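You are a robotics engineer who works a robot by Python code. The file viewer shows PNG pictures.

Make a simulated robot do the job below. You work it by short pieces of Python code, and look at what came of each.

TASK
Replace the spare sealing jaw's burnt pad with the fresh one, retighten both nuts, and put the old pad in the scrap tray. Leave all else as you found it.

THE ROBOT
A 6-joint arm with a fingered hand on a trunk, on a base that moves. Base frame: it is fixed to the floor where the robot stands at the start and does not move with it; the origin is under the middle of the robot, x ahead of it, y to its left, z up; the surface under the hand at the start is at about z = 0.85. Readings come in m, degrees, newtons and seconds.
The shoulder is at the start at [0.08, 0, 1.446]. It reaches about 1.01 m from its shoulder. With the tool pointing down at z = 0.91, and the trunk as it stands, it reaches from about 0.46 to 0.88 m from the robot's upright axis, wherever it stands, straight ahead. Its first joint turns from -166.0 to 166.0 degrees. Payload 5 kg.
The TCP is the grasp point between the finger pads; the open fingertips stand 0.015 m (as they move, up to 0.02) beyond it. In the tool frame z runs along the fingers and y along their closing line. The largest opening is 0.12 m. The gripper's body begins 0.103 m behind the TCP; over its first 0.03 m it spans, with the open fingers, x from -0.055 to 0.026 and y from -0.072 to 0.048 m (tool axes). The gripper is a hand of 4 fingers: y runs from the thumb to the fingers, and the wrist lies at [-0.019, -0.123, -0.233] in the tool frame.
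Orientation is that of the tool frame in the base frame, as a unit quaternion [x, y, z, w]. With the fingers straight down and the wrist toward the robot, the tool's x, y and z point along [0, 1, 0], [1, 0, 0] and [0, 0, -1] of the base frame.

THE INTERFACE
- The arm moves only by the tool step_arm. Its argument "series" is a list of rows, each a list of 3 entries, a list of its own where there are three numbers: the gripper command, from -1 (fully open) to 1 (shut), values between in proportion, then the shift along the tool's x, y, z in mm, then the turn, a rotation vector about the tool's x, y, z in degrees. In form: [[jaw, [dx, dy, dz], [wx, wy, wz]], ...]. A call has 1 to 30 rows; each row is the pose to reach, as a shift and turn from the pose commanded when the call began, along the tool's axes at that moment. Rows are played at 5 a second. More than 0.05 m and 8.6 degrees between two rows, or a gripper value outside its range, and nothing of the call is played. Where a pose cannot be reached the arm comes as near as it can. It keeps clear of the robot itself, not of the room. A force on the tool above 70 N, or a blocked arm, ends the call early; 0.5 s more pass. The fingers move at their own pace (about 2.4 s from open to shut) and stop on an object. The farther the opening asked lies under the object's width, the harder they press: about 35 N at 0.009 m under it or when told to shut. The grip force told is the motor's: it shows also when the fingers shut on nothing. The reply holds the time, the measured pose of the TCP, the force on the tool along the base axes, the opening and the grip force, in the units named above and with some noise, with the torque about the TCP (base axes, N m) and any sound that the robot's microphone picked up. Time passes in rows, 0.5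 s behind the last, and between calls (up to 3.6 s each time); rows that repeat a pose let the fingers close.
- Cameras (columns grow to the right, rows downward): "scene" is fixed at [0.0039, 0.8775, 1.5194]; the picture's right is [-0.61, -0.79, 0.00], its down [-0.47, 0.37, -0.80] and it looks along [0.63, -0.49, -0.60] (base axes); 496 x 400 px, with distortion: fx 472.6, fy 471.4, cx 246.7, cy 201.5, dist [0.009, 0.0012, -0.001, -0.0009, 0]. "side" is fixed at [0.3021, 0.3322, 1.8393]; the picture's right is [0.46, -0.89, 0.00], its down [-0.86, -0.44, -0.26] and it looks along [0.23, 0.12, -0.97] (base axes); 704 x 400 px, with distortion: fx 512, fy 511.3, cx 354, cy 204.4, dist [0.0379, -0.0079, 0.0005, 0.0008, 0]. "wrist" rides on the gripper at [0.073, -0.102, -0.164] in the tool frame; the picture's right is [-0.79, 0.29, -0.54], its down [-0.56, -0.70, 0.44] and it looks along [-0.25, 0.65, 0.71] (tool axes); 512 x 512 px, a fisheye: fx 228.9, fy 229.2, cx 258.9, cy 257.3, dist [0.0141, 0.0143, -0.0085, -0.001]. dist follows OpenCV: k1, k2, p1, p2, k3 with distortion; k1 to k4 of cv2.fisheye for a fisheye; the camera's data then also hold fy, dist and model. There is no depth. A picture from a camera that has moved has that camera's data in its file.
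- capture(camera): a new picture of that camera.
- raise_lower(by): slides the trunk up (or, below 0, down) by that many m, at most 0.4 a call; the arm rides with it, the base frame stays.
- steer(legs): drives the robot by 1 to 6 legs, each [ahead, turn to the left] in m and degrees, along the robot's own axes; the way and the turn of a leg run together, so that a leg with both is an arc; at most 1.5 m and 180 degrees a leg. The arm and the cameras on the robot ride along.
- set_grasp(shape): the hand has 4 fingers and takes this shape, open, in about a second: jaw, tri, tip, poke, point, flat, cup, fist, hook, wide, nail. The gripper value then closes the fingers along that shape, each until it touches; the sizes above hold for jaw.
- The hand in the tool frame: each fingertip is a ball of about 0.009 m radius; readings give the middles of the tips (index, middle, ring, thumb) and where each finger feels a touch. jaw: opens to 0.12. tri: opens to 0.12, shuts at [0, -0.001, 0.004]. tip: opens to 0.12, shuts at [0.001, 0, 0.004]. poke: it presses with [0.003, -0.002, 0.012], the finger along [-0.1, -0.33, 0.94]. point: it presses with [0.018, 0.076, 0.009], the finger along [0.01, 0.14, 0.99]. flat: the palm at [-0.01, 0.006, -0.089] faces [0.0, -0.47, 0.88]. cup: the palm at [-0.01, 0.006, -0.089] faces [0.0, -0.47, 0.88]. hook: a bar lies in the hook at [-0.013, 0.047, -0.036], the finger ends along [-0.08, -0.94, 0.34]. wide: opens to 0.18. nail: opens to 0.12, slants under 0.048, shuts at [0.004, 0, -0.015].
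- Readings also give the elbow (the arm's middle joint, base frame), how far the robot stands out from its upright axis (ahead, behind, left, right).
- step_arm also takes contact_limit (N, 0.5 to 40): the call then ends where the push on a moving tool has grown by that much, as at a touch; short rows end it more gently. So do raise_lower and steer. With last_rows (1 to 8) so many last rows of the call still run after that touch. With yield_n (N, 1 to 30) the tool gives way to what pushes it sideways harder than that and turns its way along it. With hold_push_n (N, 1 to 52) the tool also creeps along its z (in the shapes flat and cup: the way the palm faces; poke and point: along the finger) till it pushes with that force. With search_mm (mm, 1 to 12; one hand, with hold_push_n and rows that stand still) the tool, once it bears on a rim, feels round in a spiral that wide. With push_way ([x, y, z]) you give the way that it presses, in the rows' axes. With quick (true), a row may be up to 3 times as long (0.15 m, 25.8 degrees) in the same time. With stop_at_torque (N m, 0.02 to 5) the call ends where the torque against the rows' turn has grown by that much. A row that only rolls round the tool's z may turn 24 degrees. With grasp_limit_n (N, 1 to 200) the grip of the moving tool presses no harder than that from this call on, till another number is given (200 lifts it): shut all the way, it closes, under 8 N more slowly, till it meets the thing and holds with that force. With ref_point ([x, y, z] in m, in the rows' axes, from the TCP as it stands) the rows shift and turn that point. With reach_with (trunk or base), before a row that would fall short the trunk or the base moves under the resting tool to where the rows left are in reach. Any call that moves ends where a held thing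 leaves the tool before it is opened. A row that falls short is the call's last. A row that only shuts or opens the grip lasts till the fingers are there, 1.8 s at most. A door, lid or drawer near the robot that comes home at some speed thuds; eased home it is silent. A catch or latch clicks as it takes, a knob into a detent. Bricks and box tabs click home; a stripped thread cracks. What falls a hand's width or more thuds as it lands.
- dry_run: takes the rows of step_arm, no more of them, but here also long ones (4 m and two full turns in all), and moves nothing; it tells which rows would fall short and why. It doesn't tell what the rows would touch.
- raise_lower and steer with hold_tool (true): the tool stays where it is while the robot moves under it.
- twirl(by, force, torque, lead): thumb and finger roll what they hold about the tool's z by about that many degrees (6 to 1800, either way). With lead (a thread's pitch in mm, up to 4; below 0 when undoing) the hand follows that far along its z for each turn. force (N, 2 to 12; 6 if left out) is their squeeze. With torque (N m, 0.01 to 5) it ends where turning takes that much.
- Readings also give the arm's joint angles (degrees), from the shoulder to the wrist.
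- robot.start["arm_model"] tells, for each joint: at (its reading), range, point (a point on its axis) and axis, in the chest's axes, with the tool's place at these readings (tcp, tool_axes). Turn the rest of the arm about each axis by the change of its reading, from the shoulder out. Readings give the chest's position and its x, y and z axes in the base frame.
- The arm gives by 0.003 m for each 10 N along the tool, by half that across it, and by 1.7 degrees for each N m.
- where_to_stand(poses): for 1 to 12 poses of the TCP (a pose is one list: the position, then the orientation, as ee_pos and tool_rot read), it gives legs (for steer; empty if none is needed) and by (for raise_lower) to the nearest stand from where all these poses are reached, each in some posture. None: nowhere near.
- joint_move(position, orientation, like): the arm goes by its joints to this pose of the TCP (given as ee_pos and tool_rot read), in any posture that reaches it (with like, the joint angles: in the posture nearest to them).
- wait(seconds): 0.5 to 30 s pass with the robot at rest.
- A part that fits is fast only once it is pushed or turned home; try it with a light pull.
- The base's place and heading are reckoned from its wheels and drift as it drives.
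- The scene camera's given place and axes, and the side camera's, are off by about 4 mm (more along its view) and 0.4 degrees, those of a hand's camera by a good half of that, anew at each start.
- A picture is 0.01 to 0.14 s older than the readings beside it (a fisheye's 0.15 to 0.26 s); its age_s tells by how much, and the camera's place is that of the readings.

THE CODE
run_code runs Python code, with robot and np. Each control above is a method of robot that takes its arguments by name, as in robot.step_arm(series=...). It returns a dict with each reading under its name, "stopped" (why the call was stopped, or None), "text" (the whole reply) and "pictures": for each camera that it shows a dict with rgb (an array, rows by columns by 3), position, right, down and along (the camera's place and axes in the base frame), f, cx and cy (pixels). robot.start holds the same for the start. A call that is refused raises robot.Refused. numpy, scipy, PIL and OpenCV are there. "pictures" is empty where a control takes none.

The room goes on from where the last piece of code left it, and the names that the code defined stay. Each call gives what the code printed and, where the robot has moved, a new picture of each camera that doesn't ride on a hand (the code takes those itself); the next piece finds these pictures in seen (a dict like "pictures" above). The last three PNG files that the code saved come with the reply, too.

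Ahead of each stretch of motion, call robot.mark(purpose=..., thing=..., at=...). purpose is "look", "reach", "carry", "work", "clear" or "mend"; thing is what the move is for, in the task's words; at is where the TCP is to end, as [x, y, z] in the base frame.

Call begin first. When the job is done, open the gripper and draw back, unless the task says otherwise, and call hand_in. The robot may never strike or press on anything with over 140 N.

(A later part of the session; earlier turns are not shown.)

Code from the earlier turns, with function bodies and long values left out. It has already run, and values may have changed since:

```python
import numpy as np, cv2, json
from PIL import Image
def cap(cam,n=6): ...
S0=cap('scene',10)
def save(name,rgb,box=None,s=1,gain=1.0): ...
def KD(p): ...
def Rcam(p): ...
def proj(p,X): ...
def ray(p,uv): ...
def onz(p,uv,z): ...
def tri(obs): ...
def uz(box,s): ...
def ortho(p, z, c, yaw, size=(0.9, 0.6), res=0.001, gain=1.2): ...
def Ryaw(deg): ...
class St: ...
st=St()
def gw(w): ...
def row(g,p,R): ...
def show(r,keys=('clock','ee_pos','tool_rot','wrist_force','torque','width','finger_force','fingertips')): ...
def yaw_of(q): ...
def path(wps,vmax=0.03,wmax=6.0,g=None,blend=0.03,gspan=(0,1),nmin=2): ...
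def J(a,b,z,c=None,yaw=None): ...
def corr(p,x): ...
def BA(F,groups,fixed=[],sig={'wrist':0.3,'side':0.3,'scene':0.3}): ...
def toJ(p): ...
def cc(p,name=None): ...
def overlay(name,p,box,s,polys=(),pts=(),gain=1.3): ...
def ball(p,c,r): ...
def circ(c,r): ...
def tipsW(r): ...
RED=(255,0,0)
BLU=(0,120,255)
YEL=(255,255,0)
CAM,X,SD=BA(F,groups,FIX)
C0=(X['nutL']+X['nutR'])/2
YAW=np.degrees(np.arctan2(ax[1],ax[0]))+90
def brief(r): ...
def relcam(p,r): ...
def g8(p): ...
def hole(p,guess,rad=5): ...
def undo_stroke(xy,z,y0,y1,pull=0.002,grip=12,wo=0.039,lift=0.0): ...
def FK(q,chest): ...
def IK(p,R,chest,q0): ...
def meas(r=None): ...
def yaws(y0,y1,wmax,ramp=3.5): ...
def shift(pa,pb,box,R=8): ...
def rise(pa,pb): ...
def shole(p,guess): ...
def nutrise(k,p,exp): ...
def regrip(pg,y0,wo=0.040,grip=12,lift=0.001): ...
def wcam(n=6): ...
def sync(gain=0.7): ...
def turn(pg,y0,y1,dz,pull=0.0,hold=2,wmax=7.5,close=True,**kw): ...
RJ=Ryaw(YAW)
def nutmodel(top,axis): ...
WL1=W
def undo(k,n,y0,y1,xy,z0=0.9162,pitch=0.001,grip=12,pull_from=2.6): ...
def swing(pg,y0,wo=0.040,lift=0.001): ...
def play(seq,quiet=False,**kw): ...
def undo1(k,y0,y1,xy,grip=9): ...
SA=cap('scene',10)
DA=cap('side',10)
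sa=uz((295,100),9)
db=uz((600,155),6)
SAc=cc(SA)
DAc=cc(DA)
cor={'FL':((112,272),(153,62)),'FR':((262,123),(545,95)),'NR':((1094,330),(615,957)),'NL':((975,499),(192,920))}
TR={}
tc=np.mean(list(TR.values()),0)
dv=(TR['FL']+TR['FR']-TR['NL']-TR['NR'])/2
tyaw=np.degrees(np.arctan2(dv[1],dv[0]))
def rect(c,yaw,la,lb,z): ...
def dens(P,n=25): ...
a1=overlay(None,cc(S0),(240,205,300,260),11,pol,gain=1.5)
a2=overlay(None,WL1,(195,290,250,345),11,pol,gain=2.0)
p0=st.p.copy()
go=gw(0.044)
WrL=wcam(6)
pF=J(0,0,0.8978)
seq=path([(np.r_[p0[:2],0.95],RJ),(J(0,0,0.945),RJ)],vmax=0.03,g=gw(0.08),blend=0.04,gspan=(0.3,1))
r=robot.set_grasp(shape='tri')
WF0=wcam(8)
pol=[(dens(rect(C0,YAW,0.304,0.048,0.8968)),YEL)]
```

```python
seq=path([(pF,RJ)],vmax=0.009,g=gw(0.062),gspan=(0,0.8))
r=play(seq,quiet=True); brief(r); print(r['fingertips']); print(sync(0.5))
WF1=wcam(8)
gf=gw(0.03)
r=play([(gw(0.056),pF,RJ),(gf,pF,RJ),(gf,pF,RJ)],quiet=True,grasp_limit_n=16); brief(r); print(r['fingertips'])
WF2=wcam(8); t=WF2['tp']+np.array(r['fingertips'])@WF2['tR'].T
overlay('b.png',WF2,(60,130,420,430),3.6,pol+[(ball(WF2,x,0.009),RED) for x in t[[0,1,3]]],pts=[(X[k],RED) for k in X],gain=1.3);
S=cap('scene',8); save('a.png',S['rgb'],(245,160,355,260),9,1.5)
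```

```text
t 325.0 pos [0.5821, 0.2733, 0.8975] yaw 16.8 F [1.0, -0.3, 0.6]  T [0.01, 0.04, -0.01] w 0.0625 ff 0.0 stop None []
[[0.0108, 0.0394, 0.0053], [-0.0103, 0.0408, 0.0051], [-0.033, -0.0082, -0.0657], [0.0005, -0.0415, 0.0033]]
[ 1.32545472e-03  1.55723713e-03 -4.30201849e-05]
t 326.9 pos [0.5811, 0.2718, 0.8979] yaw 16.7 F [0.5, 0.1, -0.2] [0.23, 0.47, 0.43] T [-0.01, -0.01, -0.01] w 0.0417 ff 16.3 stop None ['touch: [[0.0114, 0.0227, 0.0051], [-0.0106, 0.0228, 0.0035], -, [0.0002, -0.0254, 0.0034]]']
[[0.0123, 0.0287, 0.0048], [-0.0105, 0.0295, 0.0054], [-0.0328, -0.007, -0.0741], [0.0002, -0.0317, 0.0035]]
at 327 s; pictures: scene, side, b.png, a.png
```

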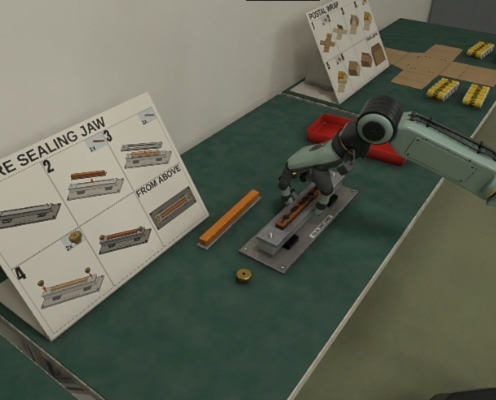

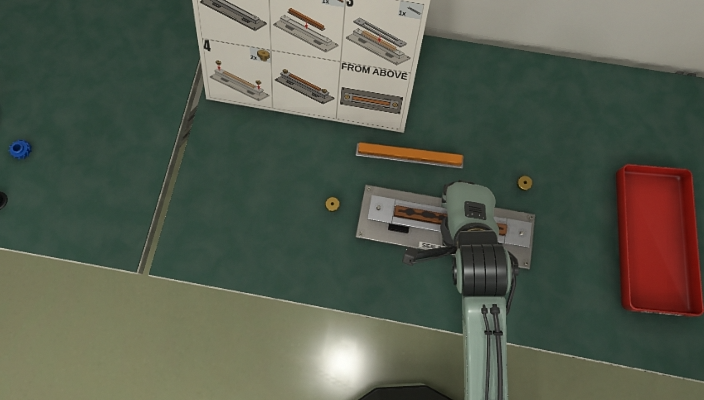

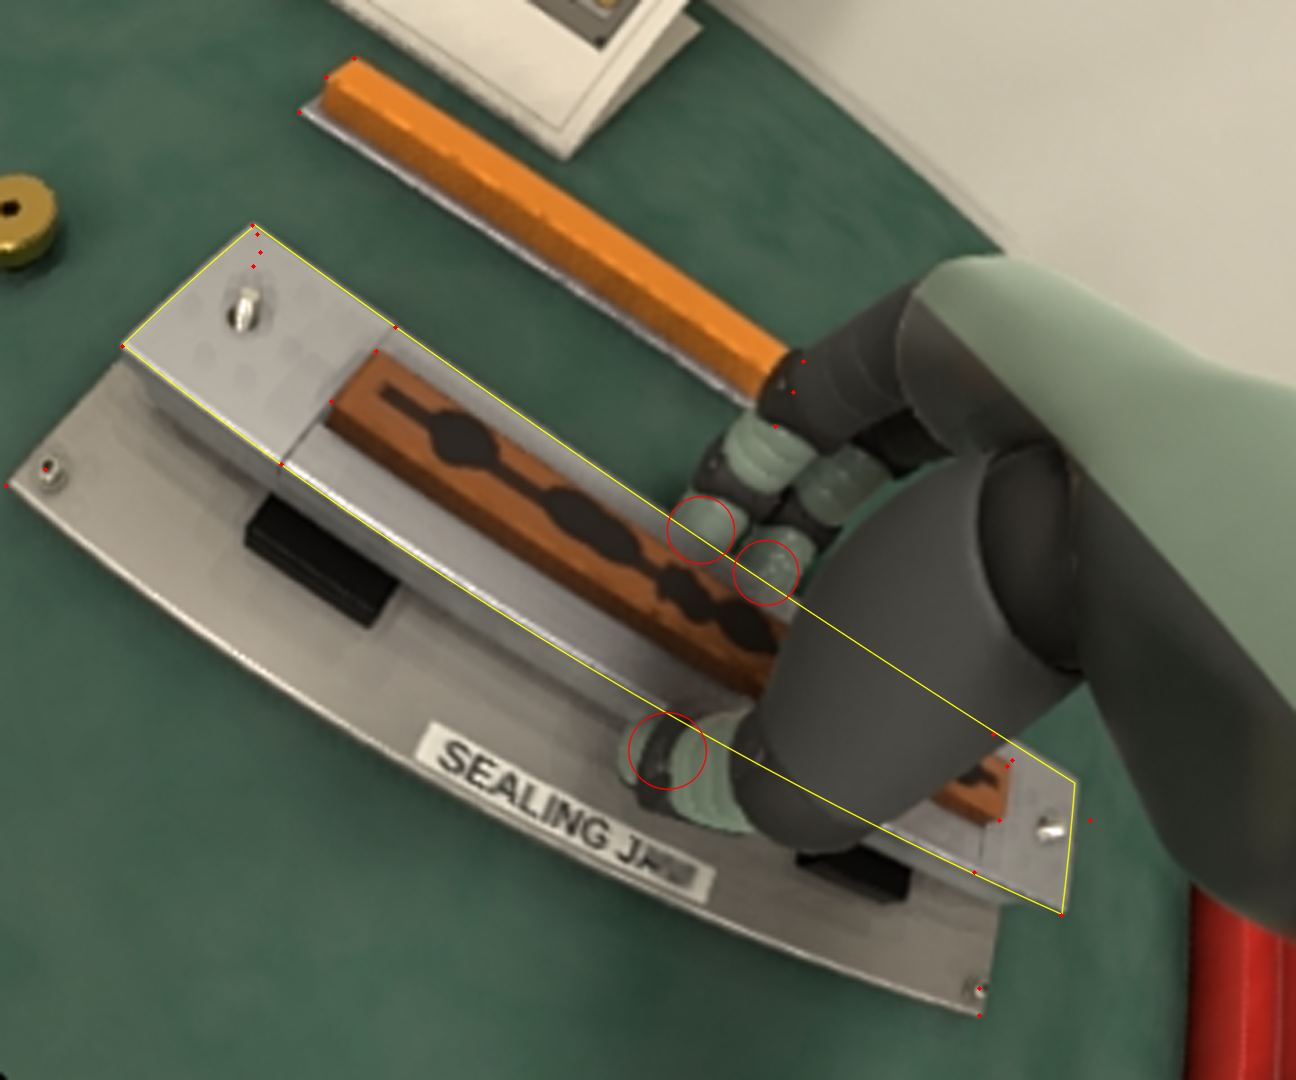

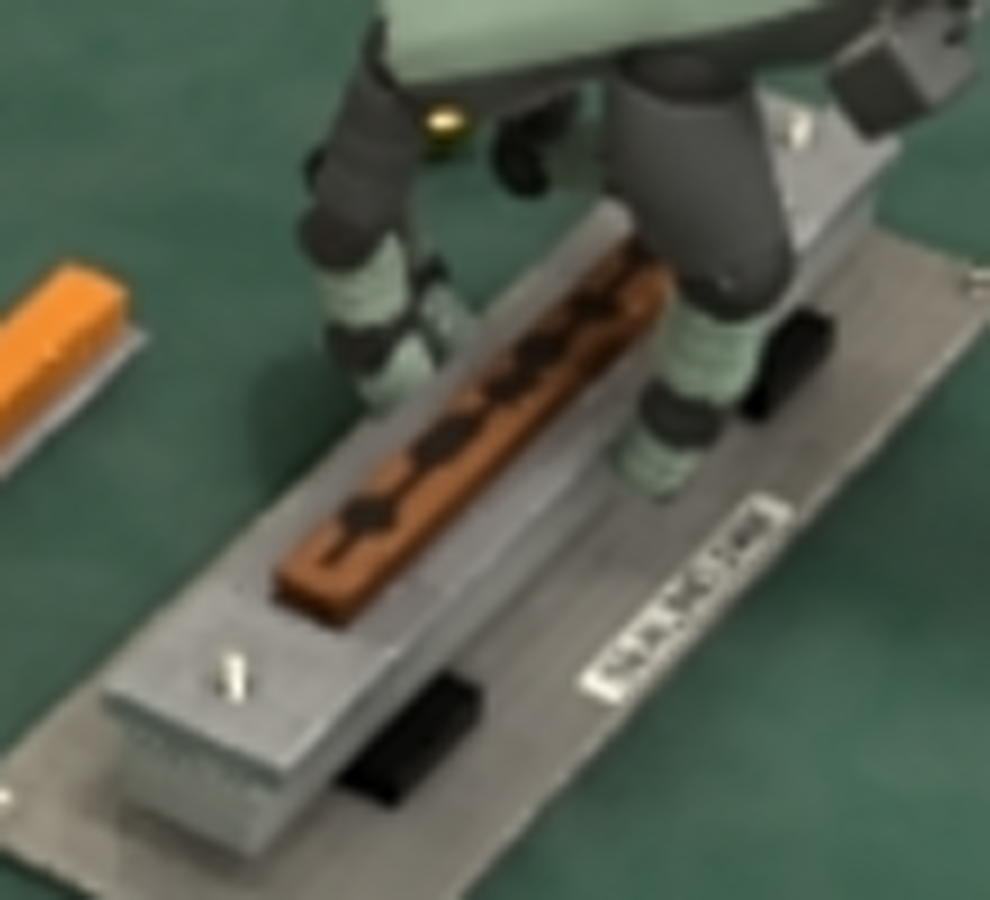

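```python
pTray=J(0,-0.1235,0.8872,tc,tyaw)
robot.mark(purpose='carry',thing='clamp frame (off the jaw, to rest on the tray rim)',at=list(pTray))
seq=[(gf,pF+[0,0,dz],RJ) for dz in (0.001,0.003,0.006,0.010,0.014,0.018,0.022,0.026,0.030)]
r=play(seq,quiet=True,contact_limit=12); brief(r); print(r['fingertips'])
WF3=wcam(8)
pol3=[(dens(rect(C0,YAW,0.304,0.048,0.8968+0.03)),YEL)]
overlay('b.png',WF3,(60,130,420,430),3.6,pol3,gain=1.3);
S=cap('scene',8); save('a.png',S['rgb'],(245,150,355,260),9,1.5)
```

```text
t 329.0 pos [0.581, 0.273, 0.9277] yaw 16.8 F [0.4, -0.4, -1.7]  T [0.03, 0.0, 0.0] w 0.0417 ff 16.7 stop None ['touch: [[0.0121, 0.0226, 0.0043], [-0.011, 0.0231, 0.0047], -, [0.0001, -0.0246, 0.0032]]']
[[0.0123, 0.0287, 0.0048], [-0.0105, 0.0295, 0.0054], [-0.0332, -0.0053, -0.0781], [0.0002, -0.0317, 0.0035]]
at 329 s; pictures: scene, side, b.png, a.png
```

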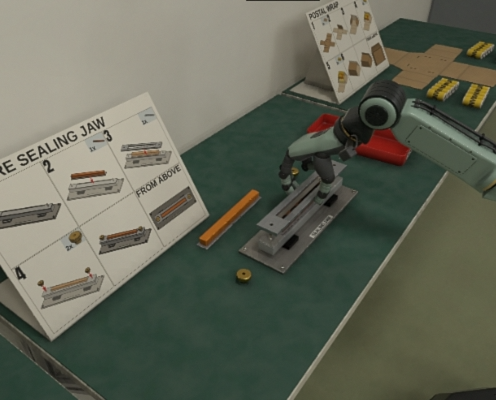

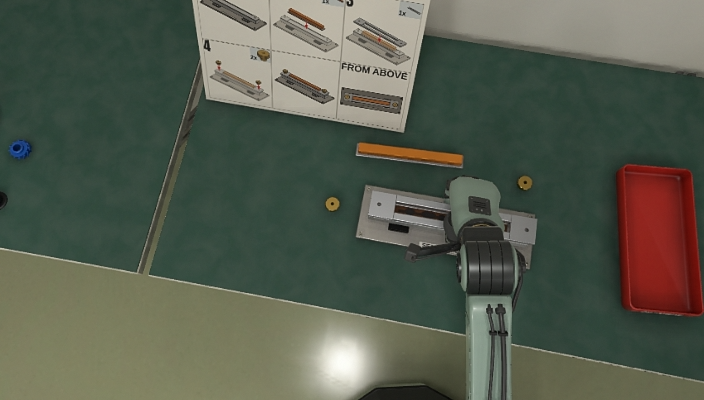

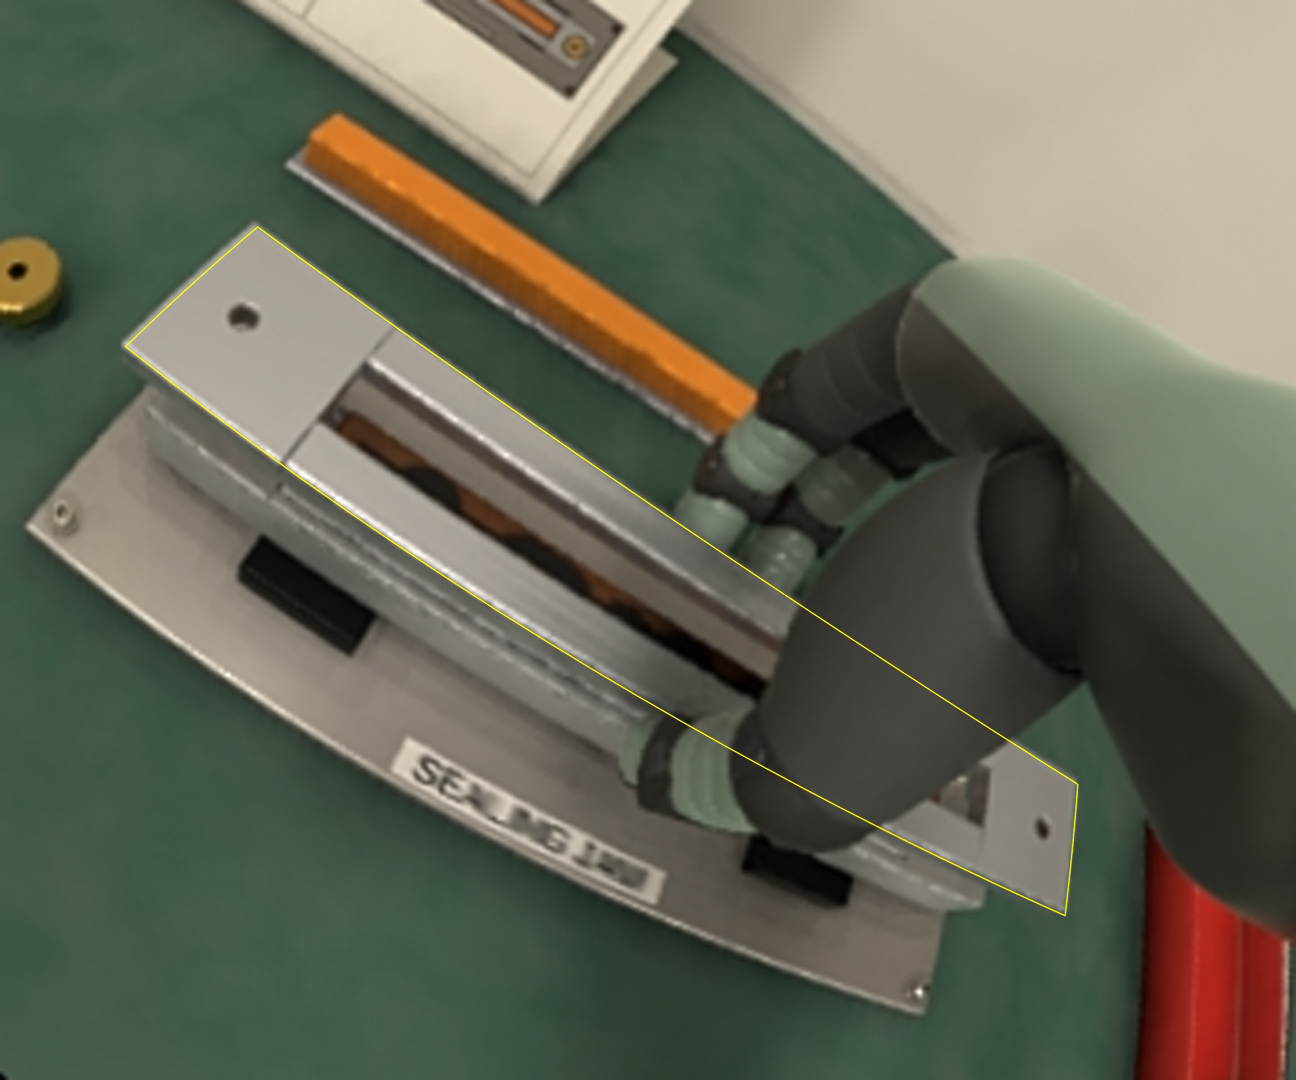

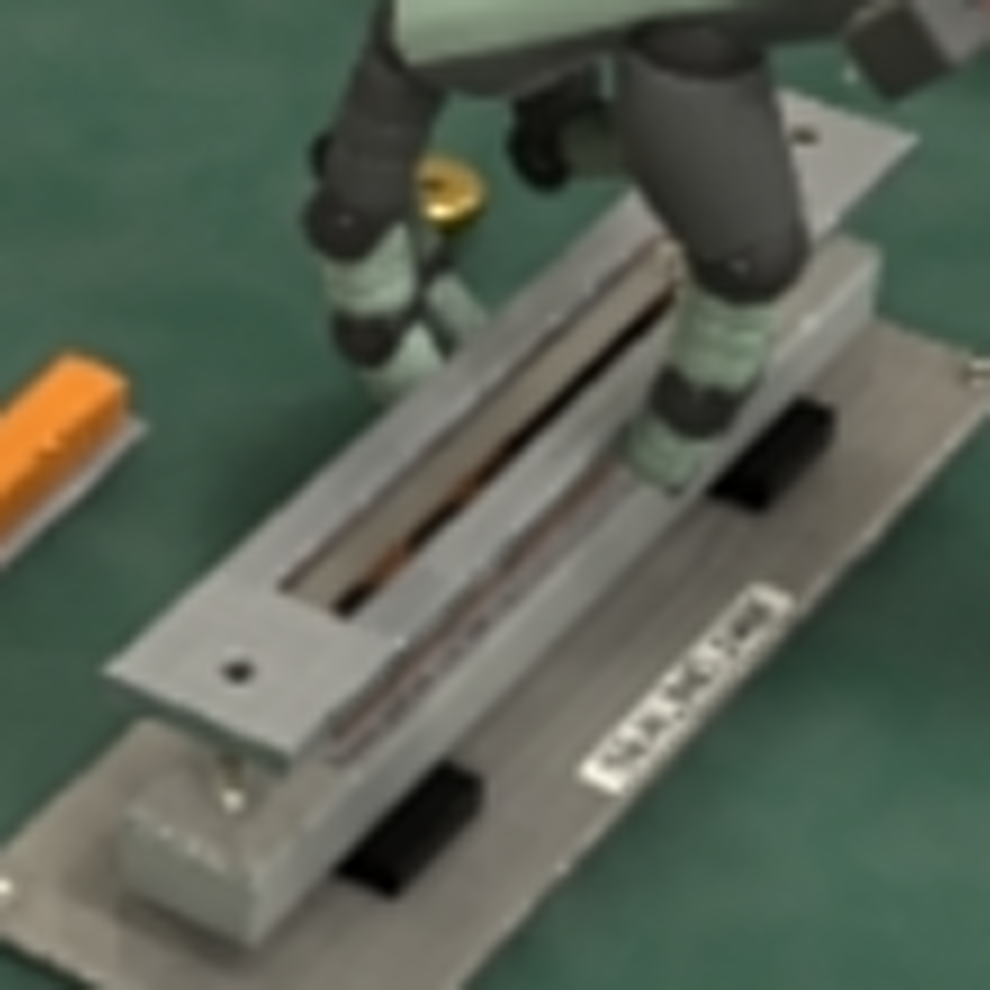

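```python
RT=Ryaw(tyaw)
seq=path([(J(0.02,0,0.948),RJ),(np.r_[pTray[:2],0.945],RT),(np.r_[pTray[:2],0.897],RT)],vmax=0.032,g=gf,blend=0.04)
print(len(seq)); r=play(seq+[seq[-1]],quiet=True); brief(r); print(sync(0.5))
W=wcam(8); WT0=W
polT=[(dens(rect(tc,tyaw,0.130,0.283,tc[2])),YEL),(dens(rect(W['tp'],tyaw,0.304,0.048,W['tp'][2]-0.001)),BLU)]
overlay('b.png',W,(60,130,420,430),3.4,polT,gain=1.3);
S=cap('scene',8); S['name']='scene'; overlay('a.png',cc(S),(295,90,460,200),7,polT,gain=1.5);
```

```text
19
t 333.3 pos [0.6249, -0.1396, 0.8961] yaw 21.3 F [0.6, 0.1, -2.7]  T [0.01, -0.05, 0.03] w 0.0408 ff 15.7 stop None ['touch: [[0.0119, 0.023, 0.0044], [-0.0109, 0.023, 0.0052], -, [0.0006, -0.0242, 0.004]]']
[ 1.86333322e-04  7.07906254e-05 -8.68543881e-05]
at 333 s; pictures: scene, side, b.png, a.png
```

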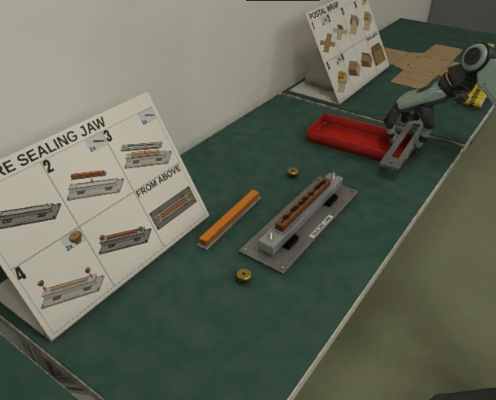

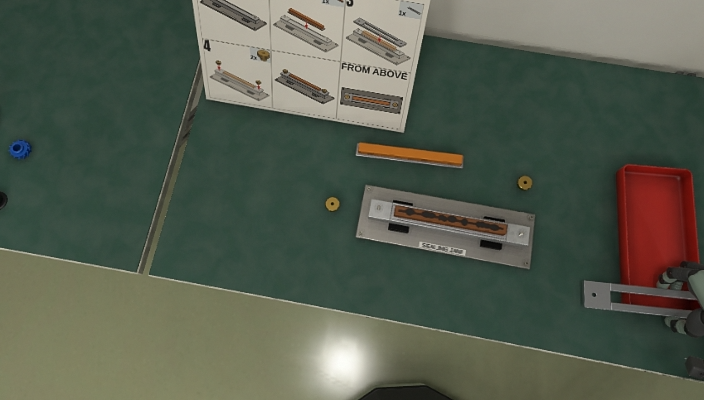

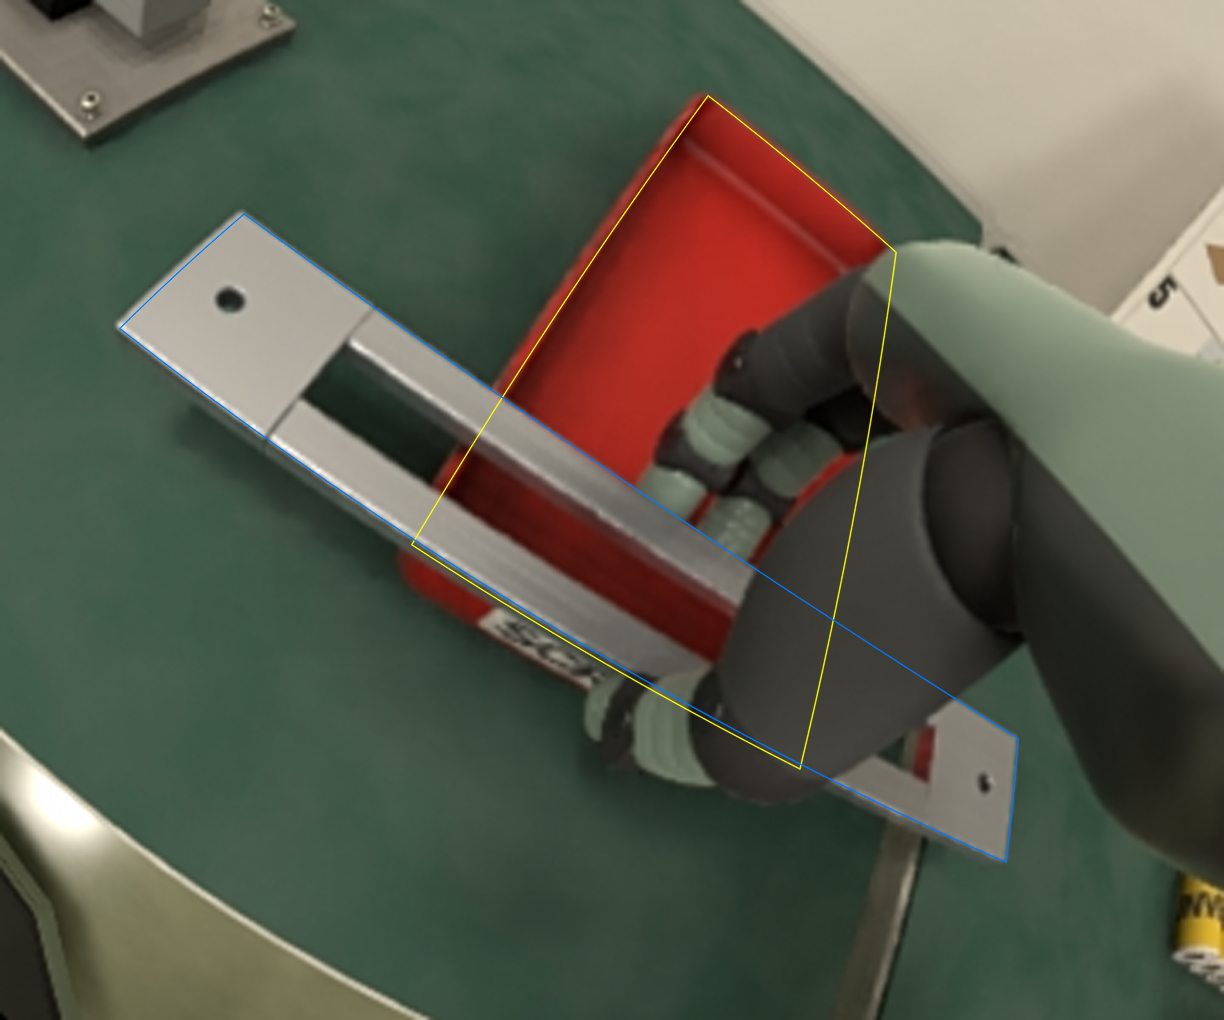

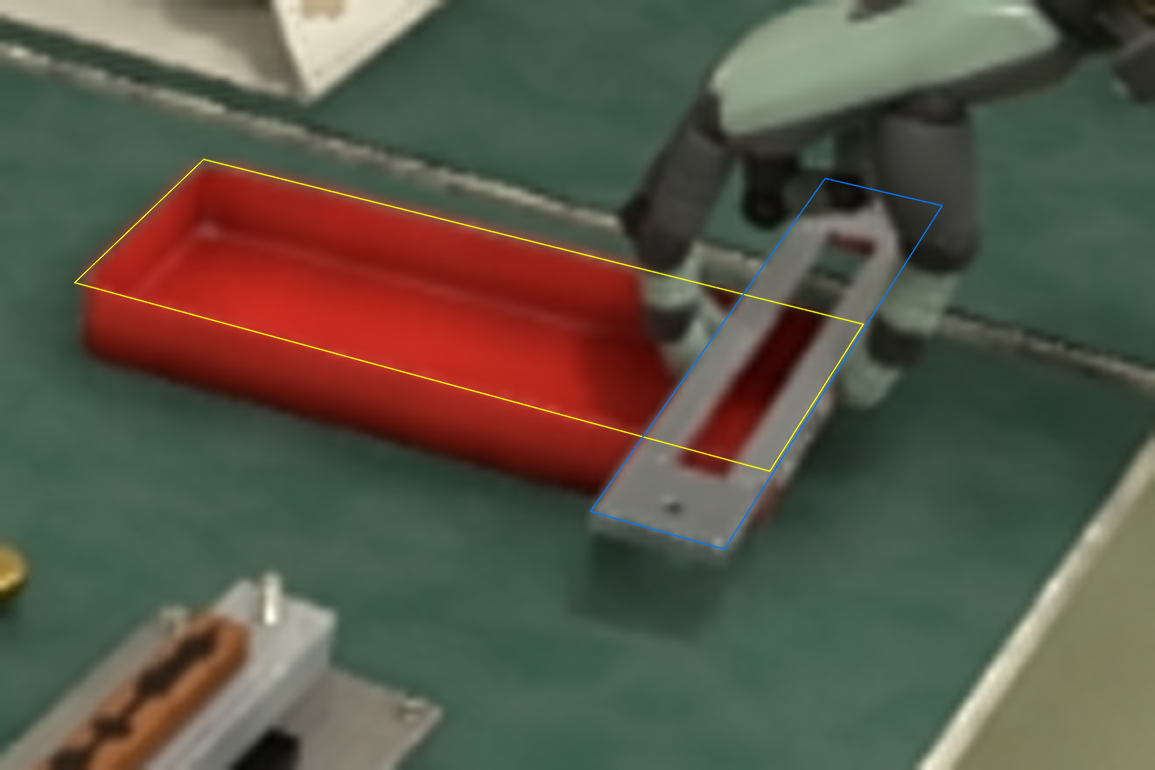

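```python
DB=cap('side',12); DB['name']='side'; SB=cap('scene',12); SB['name']='scene'
p0=st.p.copy()
zs=[0.8945,0.8925,0.891,0.8898,0.8886,0.8874,0.8862,0.885,0.8838,0.8826,0.8814]
r=play([(gf,np.r_[pTray[:2],z],RT) for z in zs],quiet=True,contact_limit=3.0); brief(r)
W=wcam(8)
polT=[(dens(rect(tc,tyaw,0.130,0.283,tc[2])),YEL),(dens(rect(W['tp'],tyaw,0.304,0.048,W['tp'][2]-0.001)),BLU)]
overlay('b.png',W,(60,130,420,430),3.0,polT,gain=1.3);
save('c.png',DB['rgb'],(350,175,550,280),7,1.3)
save('a.png',SB['rgb'],(230,160,370,285),8,1.4)
```

```text
t 335.3 pos [0.6258, -0.1409, 0.8889] yaw 21.3 F [0.1, -1.0, -1.6]  T [0.01, -0.01, 0.02] w 0.0408 ff 15.8 stop stopped in row 7: the force on the tool changed by as much as was asked; the commanded pose now lies on the row's line, as far along as the tool got ['touch: [[0.012, 0.0232, 0.0036], [-0.0109, 0.0231, 0.0048], -, [-0.0002, -0.0249, 0.0039]]', "stopped in row 7: the force on the tool changed by as much as was asked; the commanded pose now lies on the row's line, as far along as the tool got"]
at 335 s; pictures: scene, side, b.png, c.png, a.png
```

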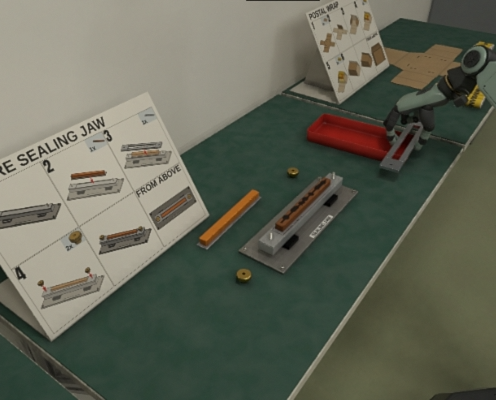

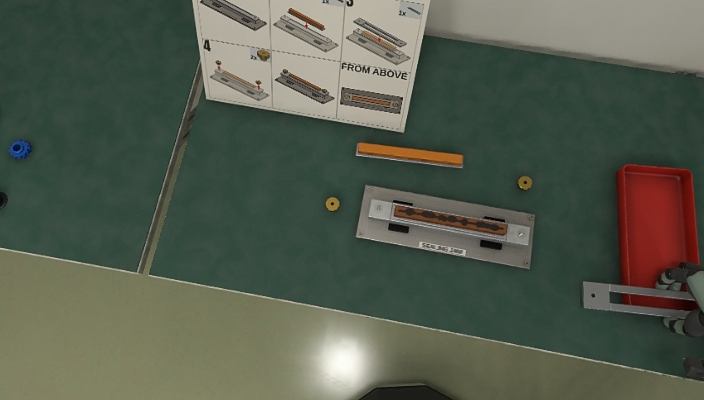

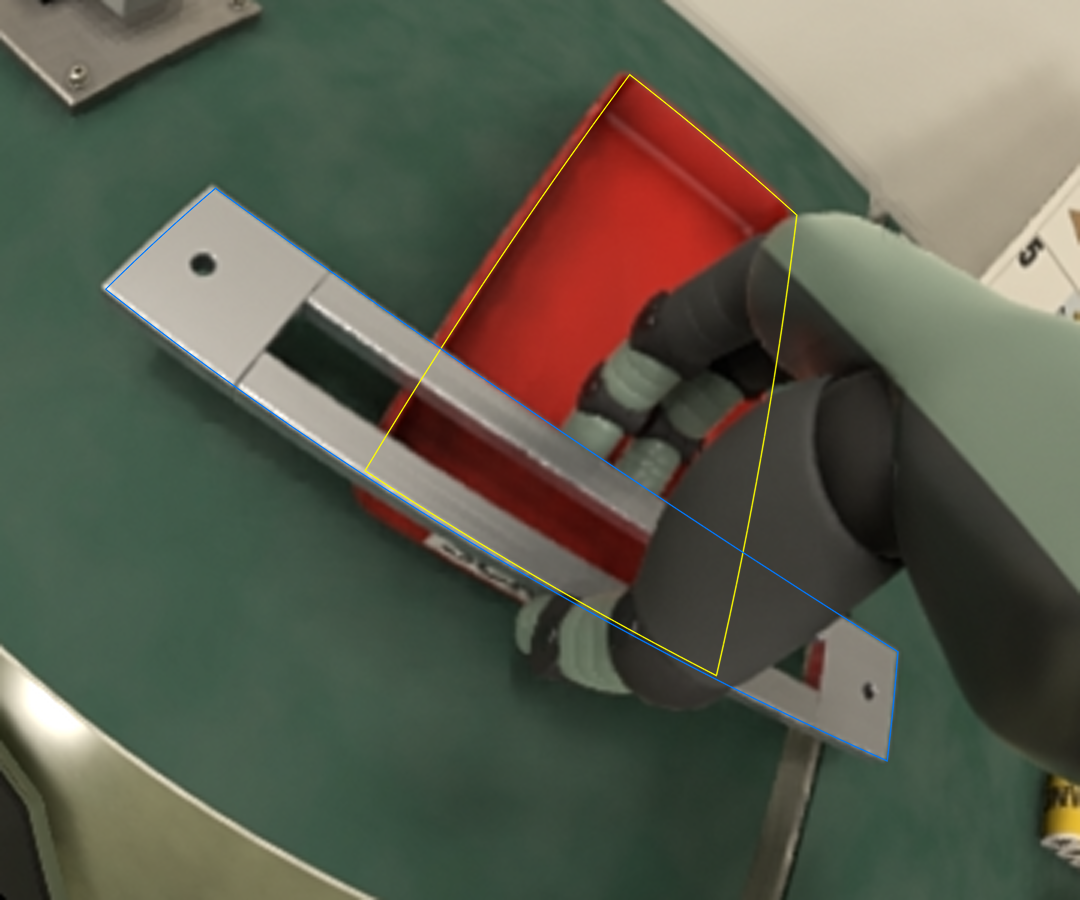

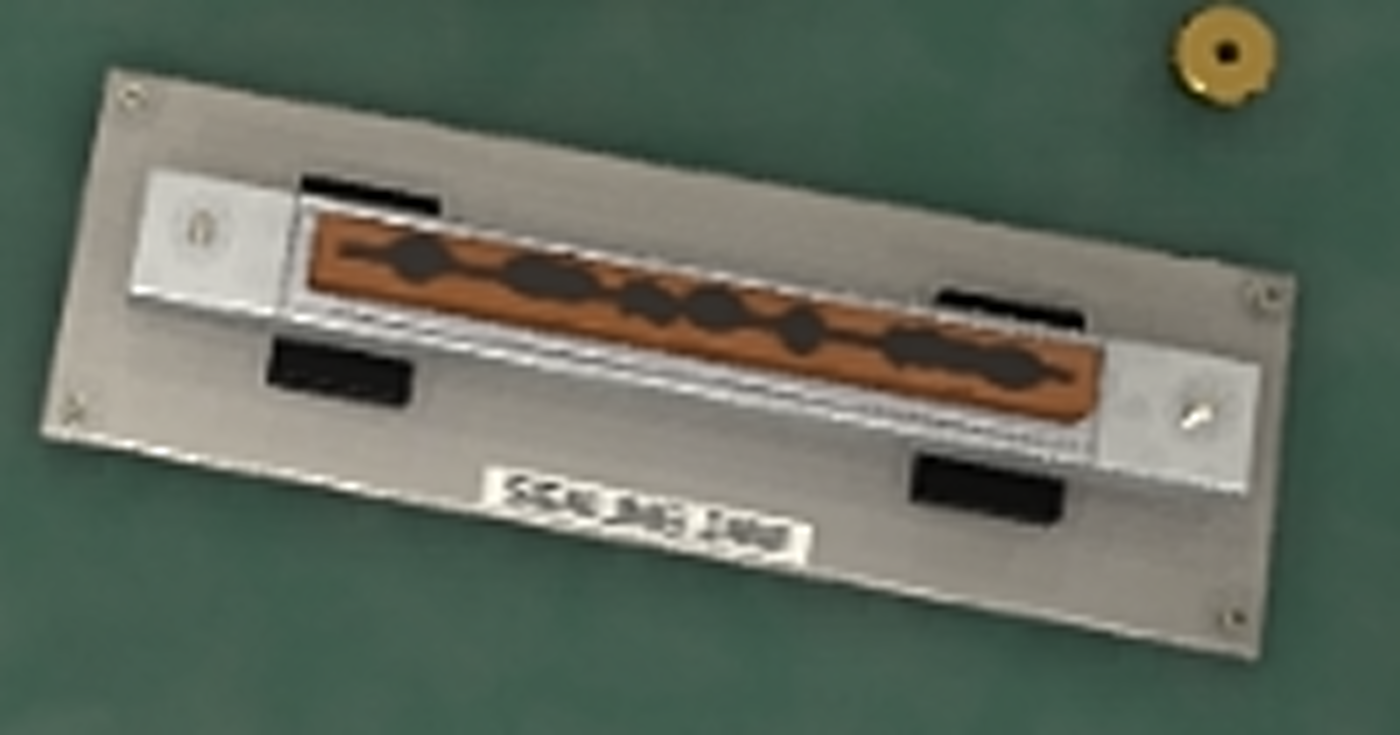

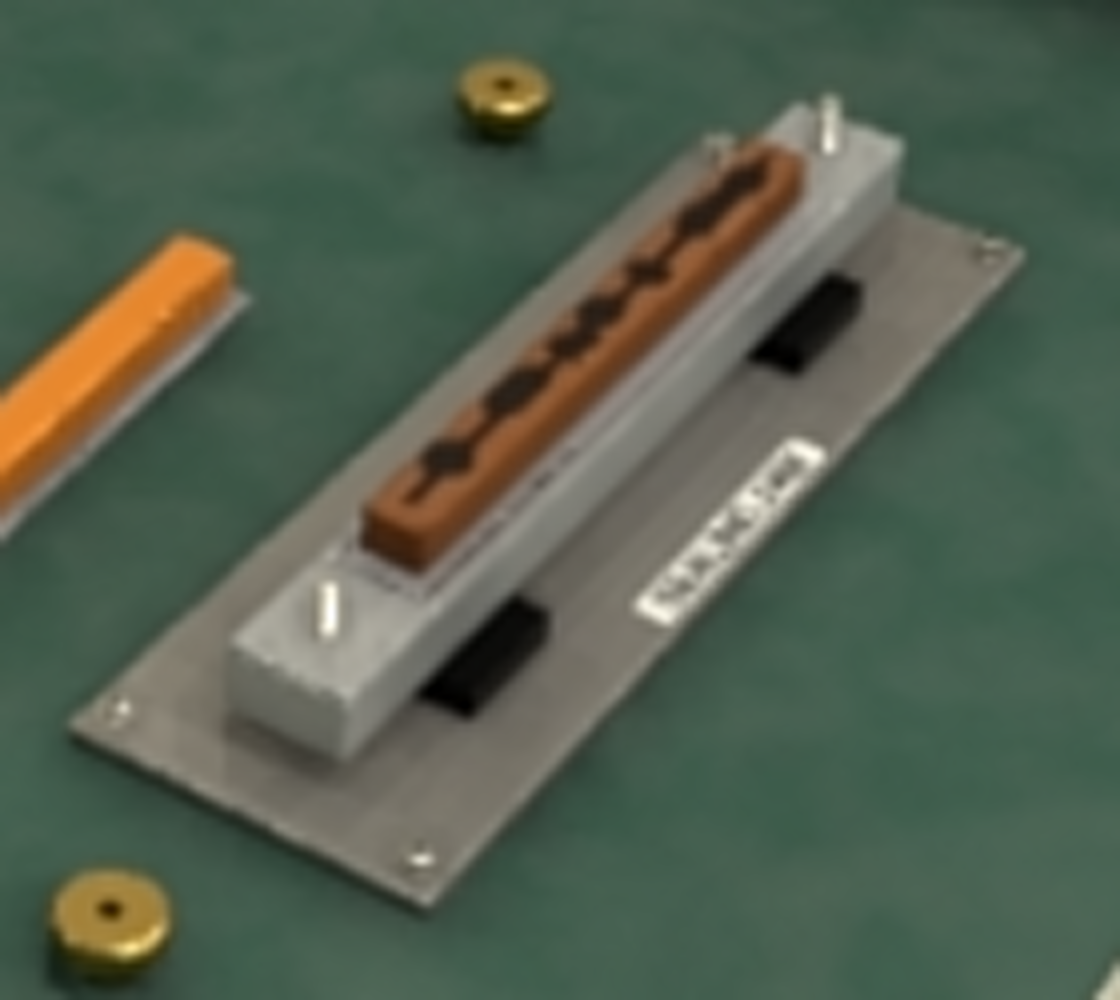

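```python
p1=st.p-[0,0,0.0012]
r=play([(gf,p1,st.R)]*3,quiet=True); brief(r)
if r['mean force'][2]<-1.0:
    p1=p1-[0,0,0.0012]; r=play([(gf,p1,st.R)]*3,quiet=True); brief(r)
pFrest=meas()[0]; RFrest=st.R.copy(); print(pFrest)
assert r['mean force'][2]>-1.0
robot.mark(purpose='clear',thing='clamp frame',at=[float(p1[0]),float(p1[1]),0.94])
r=play([(gw(0.052),p1,st.R),(gw(0.064),p1,st.R)],quiet=True); brief(r); print(sync(0.5))
WT1=wcam(8)
pP=J(0,0,0.9045)
robot.mark(purpose='reach',thing='burnt pad',at=list(pP))
seq=path([(np.r_[p1[:2],0.955],RT),(J(0,0,0.955),RJ),(J(0,0,0.93),RJ)],vmax=0.036,g=gw(0.042),blend=0.04,gspan=(0.3,0.8))
print(len(seq)); r=play(seq+[seq[-1]],quiet=True); brief(r); print(r['fingertips']); print(sync(0.5))
WP0=wcam(10)
polT=[(dens(rect(pFrest,tyaw,0.304,0.048,pFrest[2]-0.001)),BLU)]
overlay('a.png',WT1,(60,130,420,430),3.0,polT,gain=1.3);
polP=[(dens(rect(C0,YAW,0.210,0.018,0.905)),YEL),(dens(rect(C0,YAW,0.218,0.026,0.8908)),BLU)]
overlay('b.png',WP0,(70,170,380,420),4.2,polP,pts=[(X[k],RED) for k in X if k[:2] in('sc','pl')],gain=1.3);
```

```text
t 335.9 pos [0.6253, -0.1405, 0.8887] yaw 21.3 F [-0.1, -0.5, -1.3] [0.2, -0.43, -0.71] T [-0.04, 0.01, 0.02] w 0.0408 ff 16.5 stop None ['touch: [[0.0115, 0.0232, 0.0036], [-0.0121, 0.0233, 0.004], -, [-0.0003, -0.0248, 0.0045]]']
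[ 0.62531949 -0.14076828  0.88960581]
t 337.7 pos [0.6253, -0.1409, 0.8892] yaw 21.3 F [-0.2, 0.1, -0.5] [0.25, 0.19, 0.38] T [-0.01, -0.02, 0.04] w 0.0633 ff 0.1 stop None []
[-0.00092753  0.00024266  0.00025191]
18
t 341.8 pos [0.579, 0.273, 0.931] yaw 17.0 F [0.0, 0.1, 0.2]  T [0.0, 0.02, -0.01] w 0.0413 ff 0.1 stop None []
[[0.0109, 0.0301, 0.005], [-0.0119, 0.0305, 0.0042], [-0.0332, -0.008, -0.0643], [0.0, -0.0312, 0.0036]]
[-2.13784649e-03 -5.12768145e-05  1.10702702e-03]
at 342 s; pictures: scene, side, a.png, b.png
```

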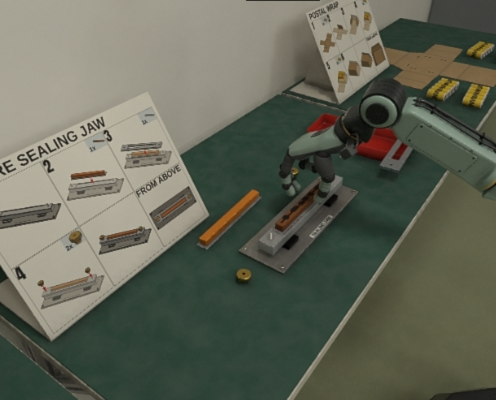

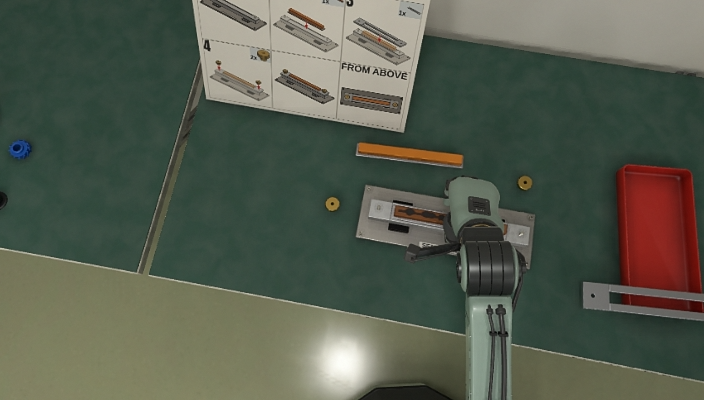

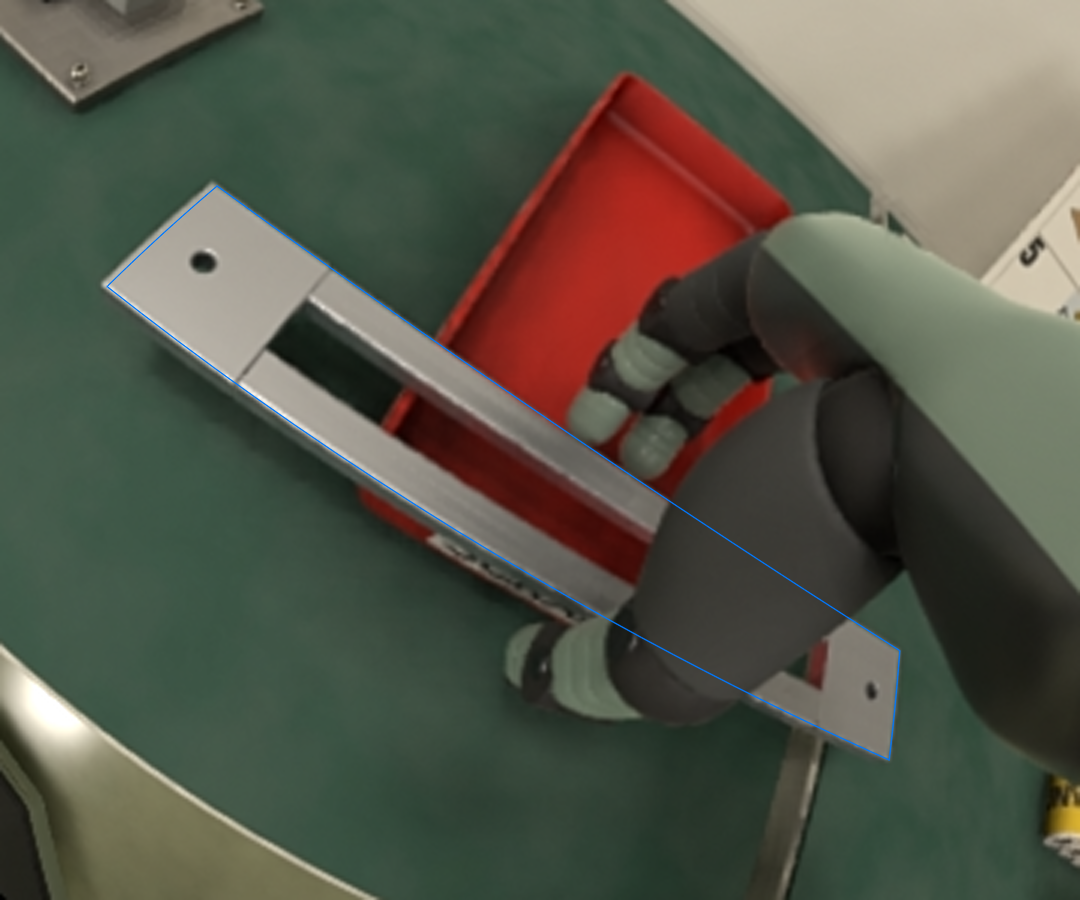

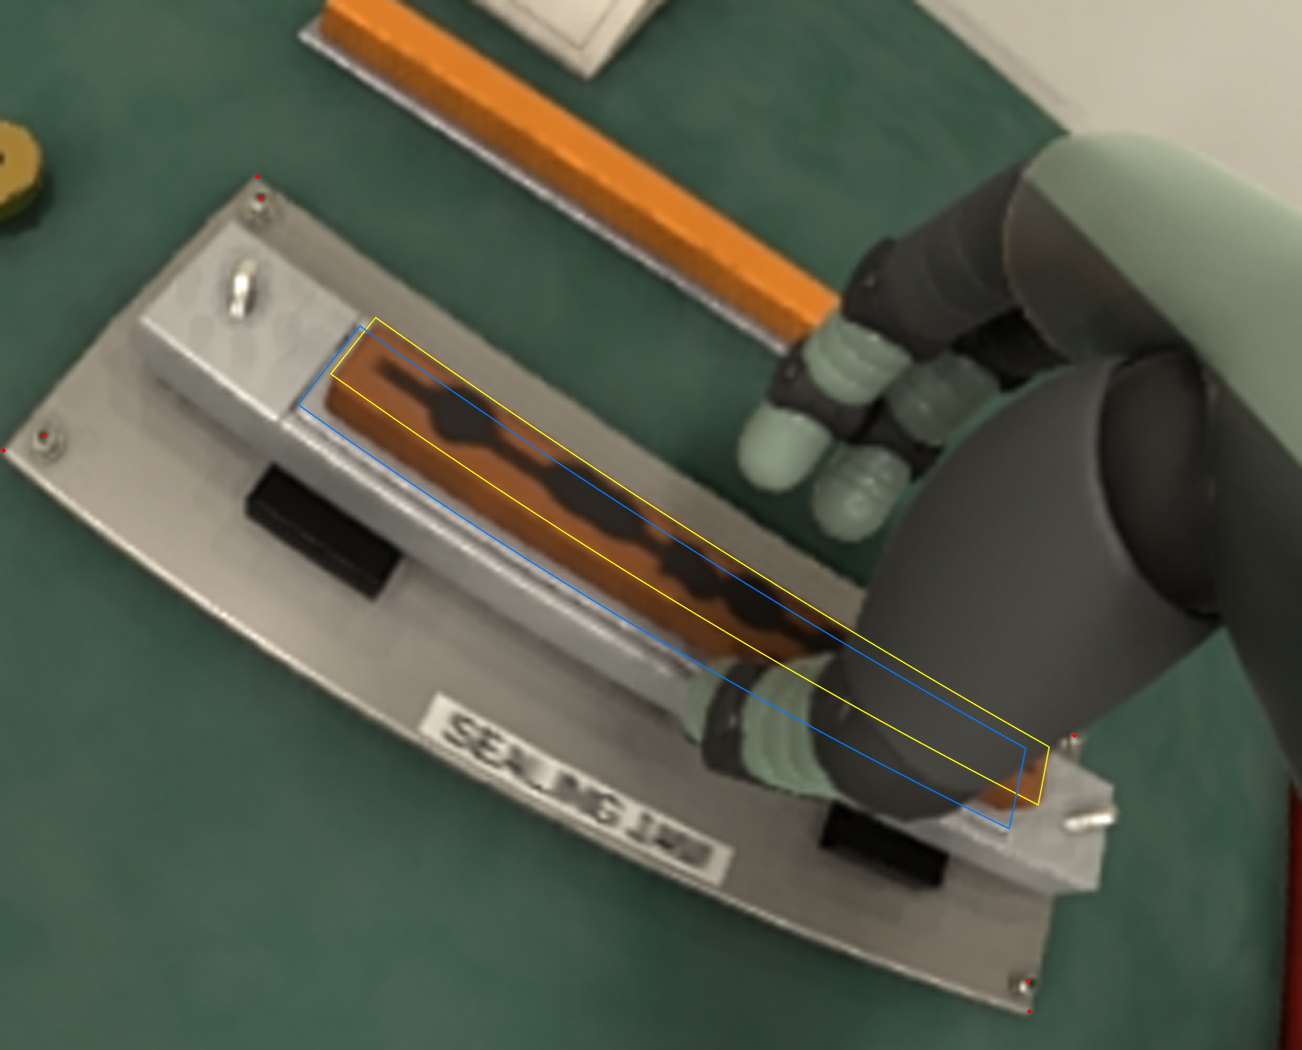

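```python
pP=J(0,0,0.9055)
r=play(path([(pP,RJ)],vmax=0.008,g=gw(0.032)),quiet=True); brief(r); print(r['fingertips']); print(sync(0.5))
WP1=wcam(10)
gp=gw(0.004)
r=play([(gw(0.025),pP,RJ),(gp,pP,RJ),(gp,pP,RJ)],quiet=True,grasp_limit_n=12); brief(r); print(r['fingertips'])
WP2=wcam(10)
overlay('b.png',WP2,(70,150,390,420),4.0,polP,pts=[(X[k],RED) for k in X if k[:2] in('sc','pl')],gain=1.3);
S=cap('scene',8); save('a.png',S['rgb'],(245,150,355,260),9,1.5)
```

```text
t 343.3 pos [0.5802, 0.2735, 0.9062] yaw 17.0 F [0.4, -0.8, -0.7]  T [0.0, 0.01, -0.03] w 0.0303 ff 0.1 stop None []
[[0.0112, 0.0251, 0.0053], [-0.0113, 0.0247, 0.0036], [-0.0332, -0.008, -0.0643], [0.0002, -0.0251, 0.0044]]
[-5.14003544e-04 -2.59077554e-05  5.33815209e-04]
t 345.4 pos [0.5803, 0.2733, 0.9061] yaw 16.4 F [-0.2, -0.2, 0.8] [-0.15, -0.18, 1.6] T [0.0, 0.01, -0.04] w 0.0177 ff 11.9 stop None ['touch: [[0.0145, 0.0145, 0.0122], [-0.0106, 0.0094, 0.0031], -, [-0.0001, -0.009, 0.0041]]']
[[0.0111, 0.0169, 0.0048], [-0.011, 0.0174, 0.0039], [-0.0326, -0.0068, -0.0735], [0.0002, -0.016, 0.0032]]
at 345 s; pictures: scene, side, b.png, a.png
```

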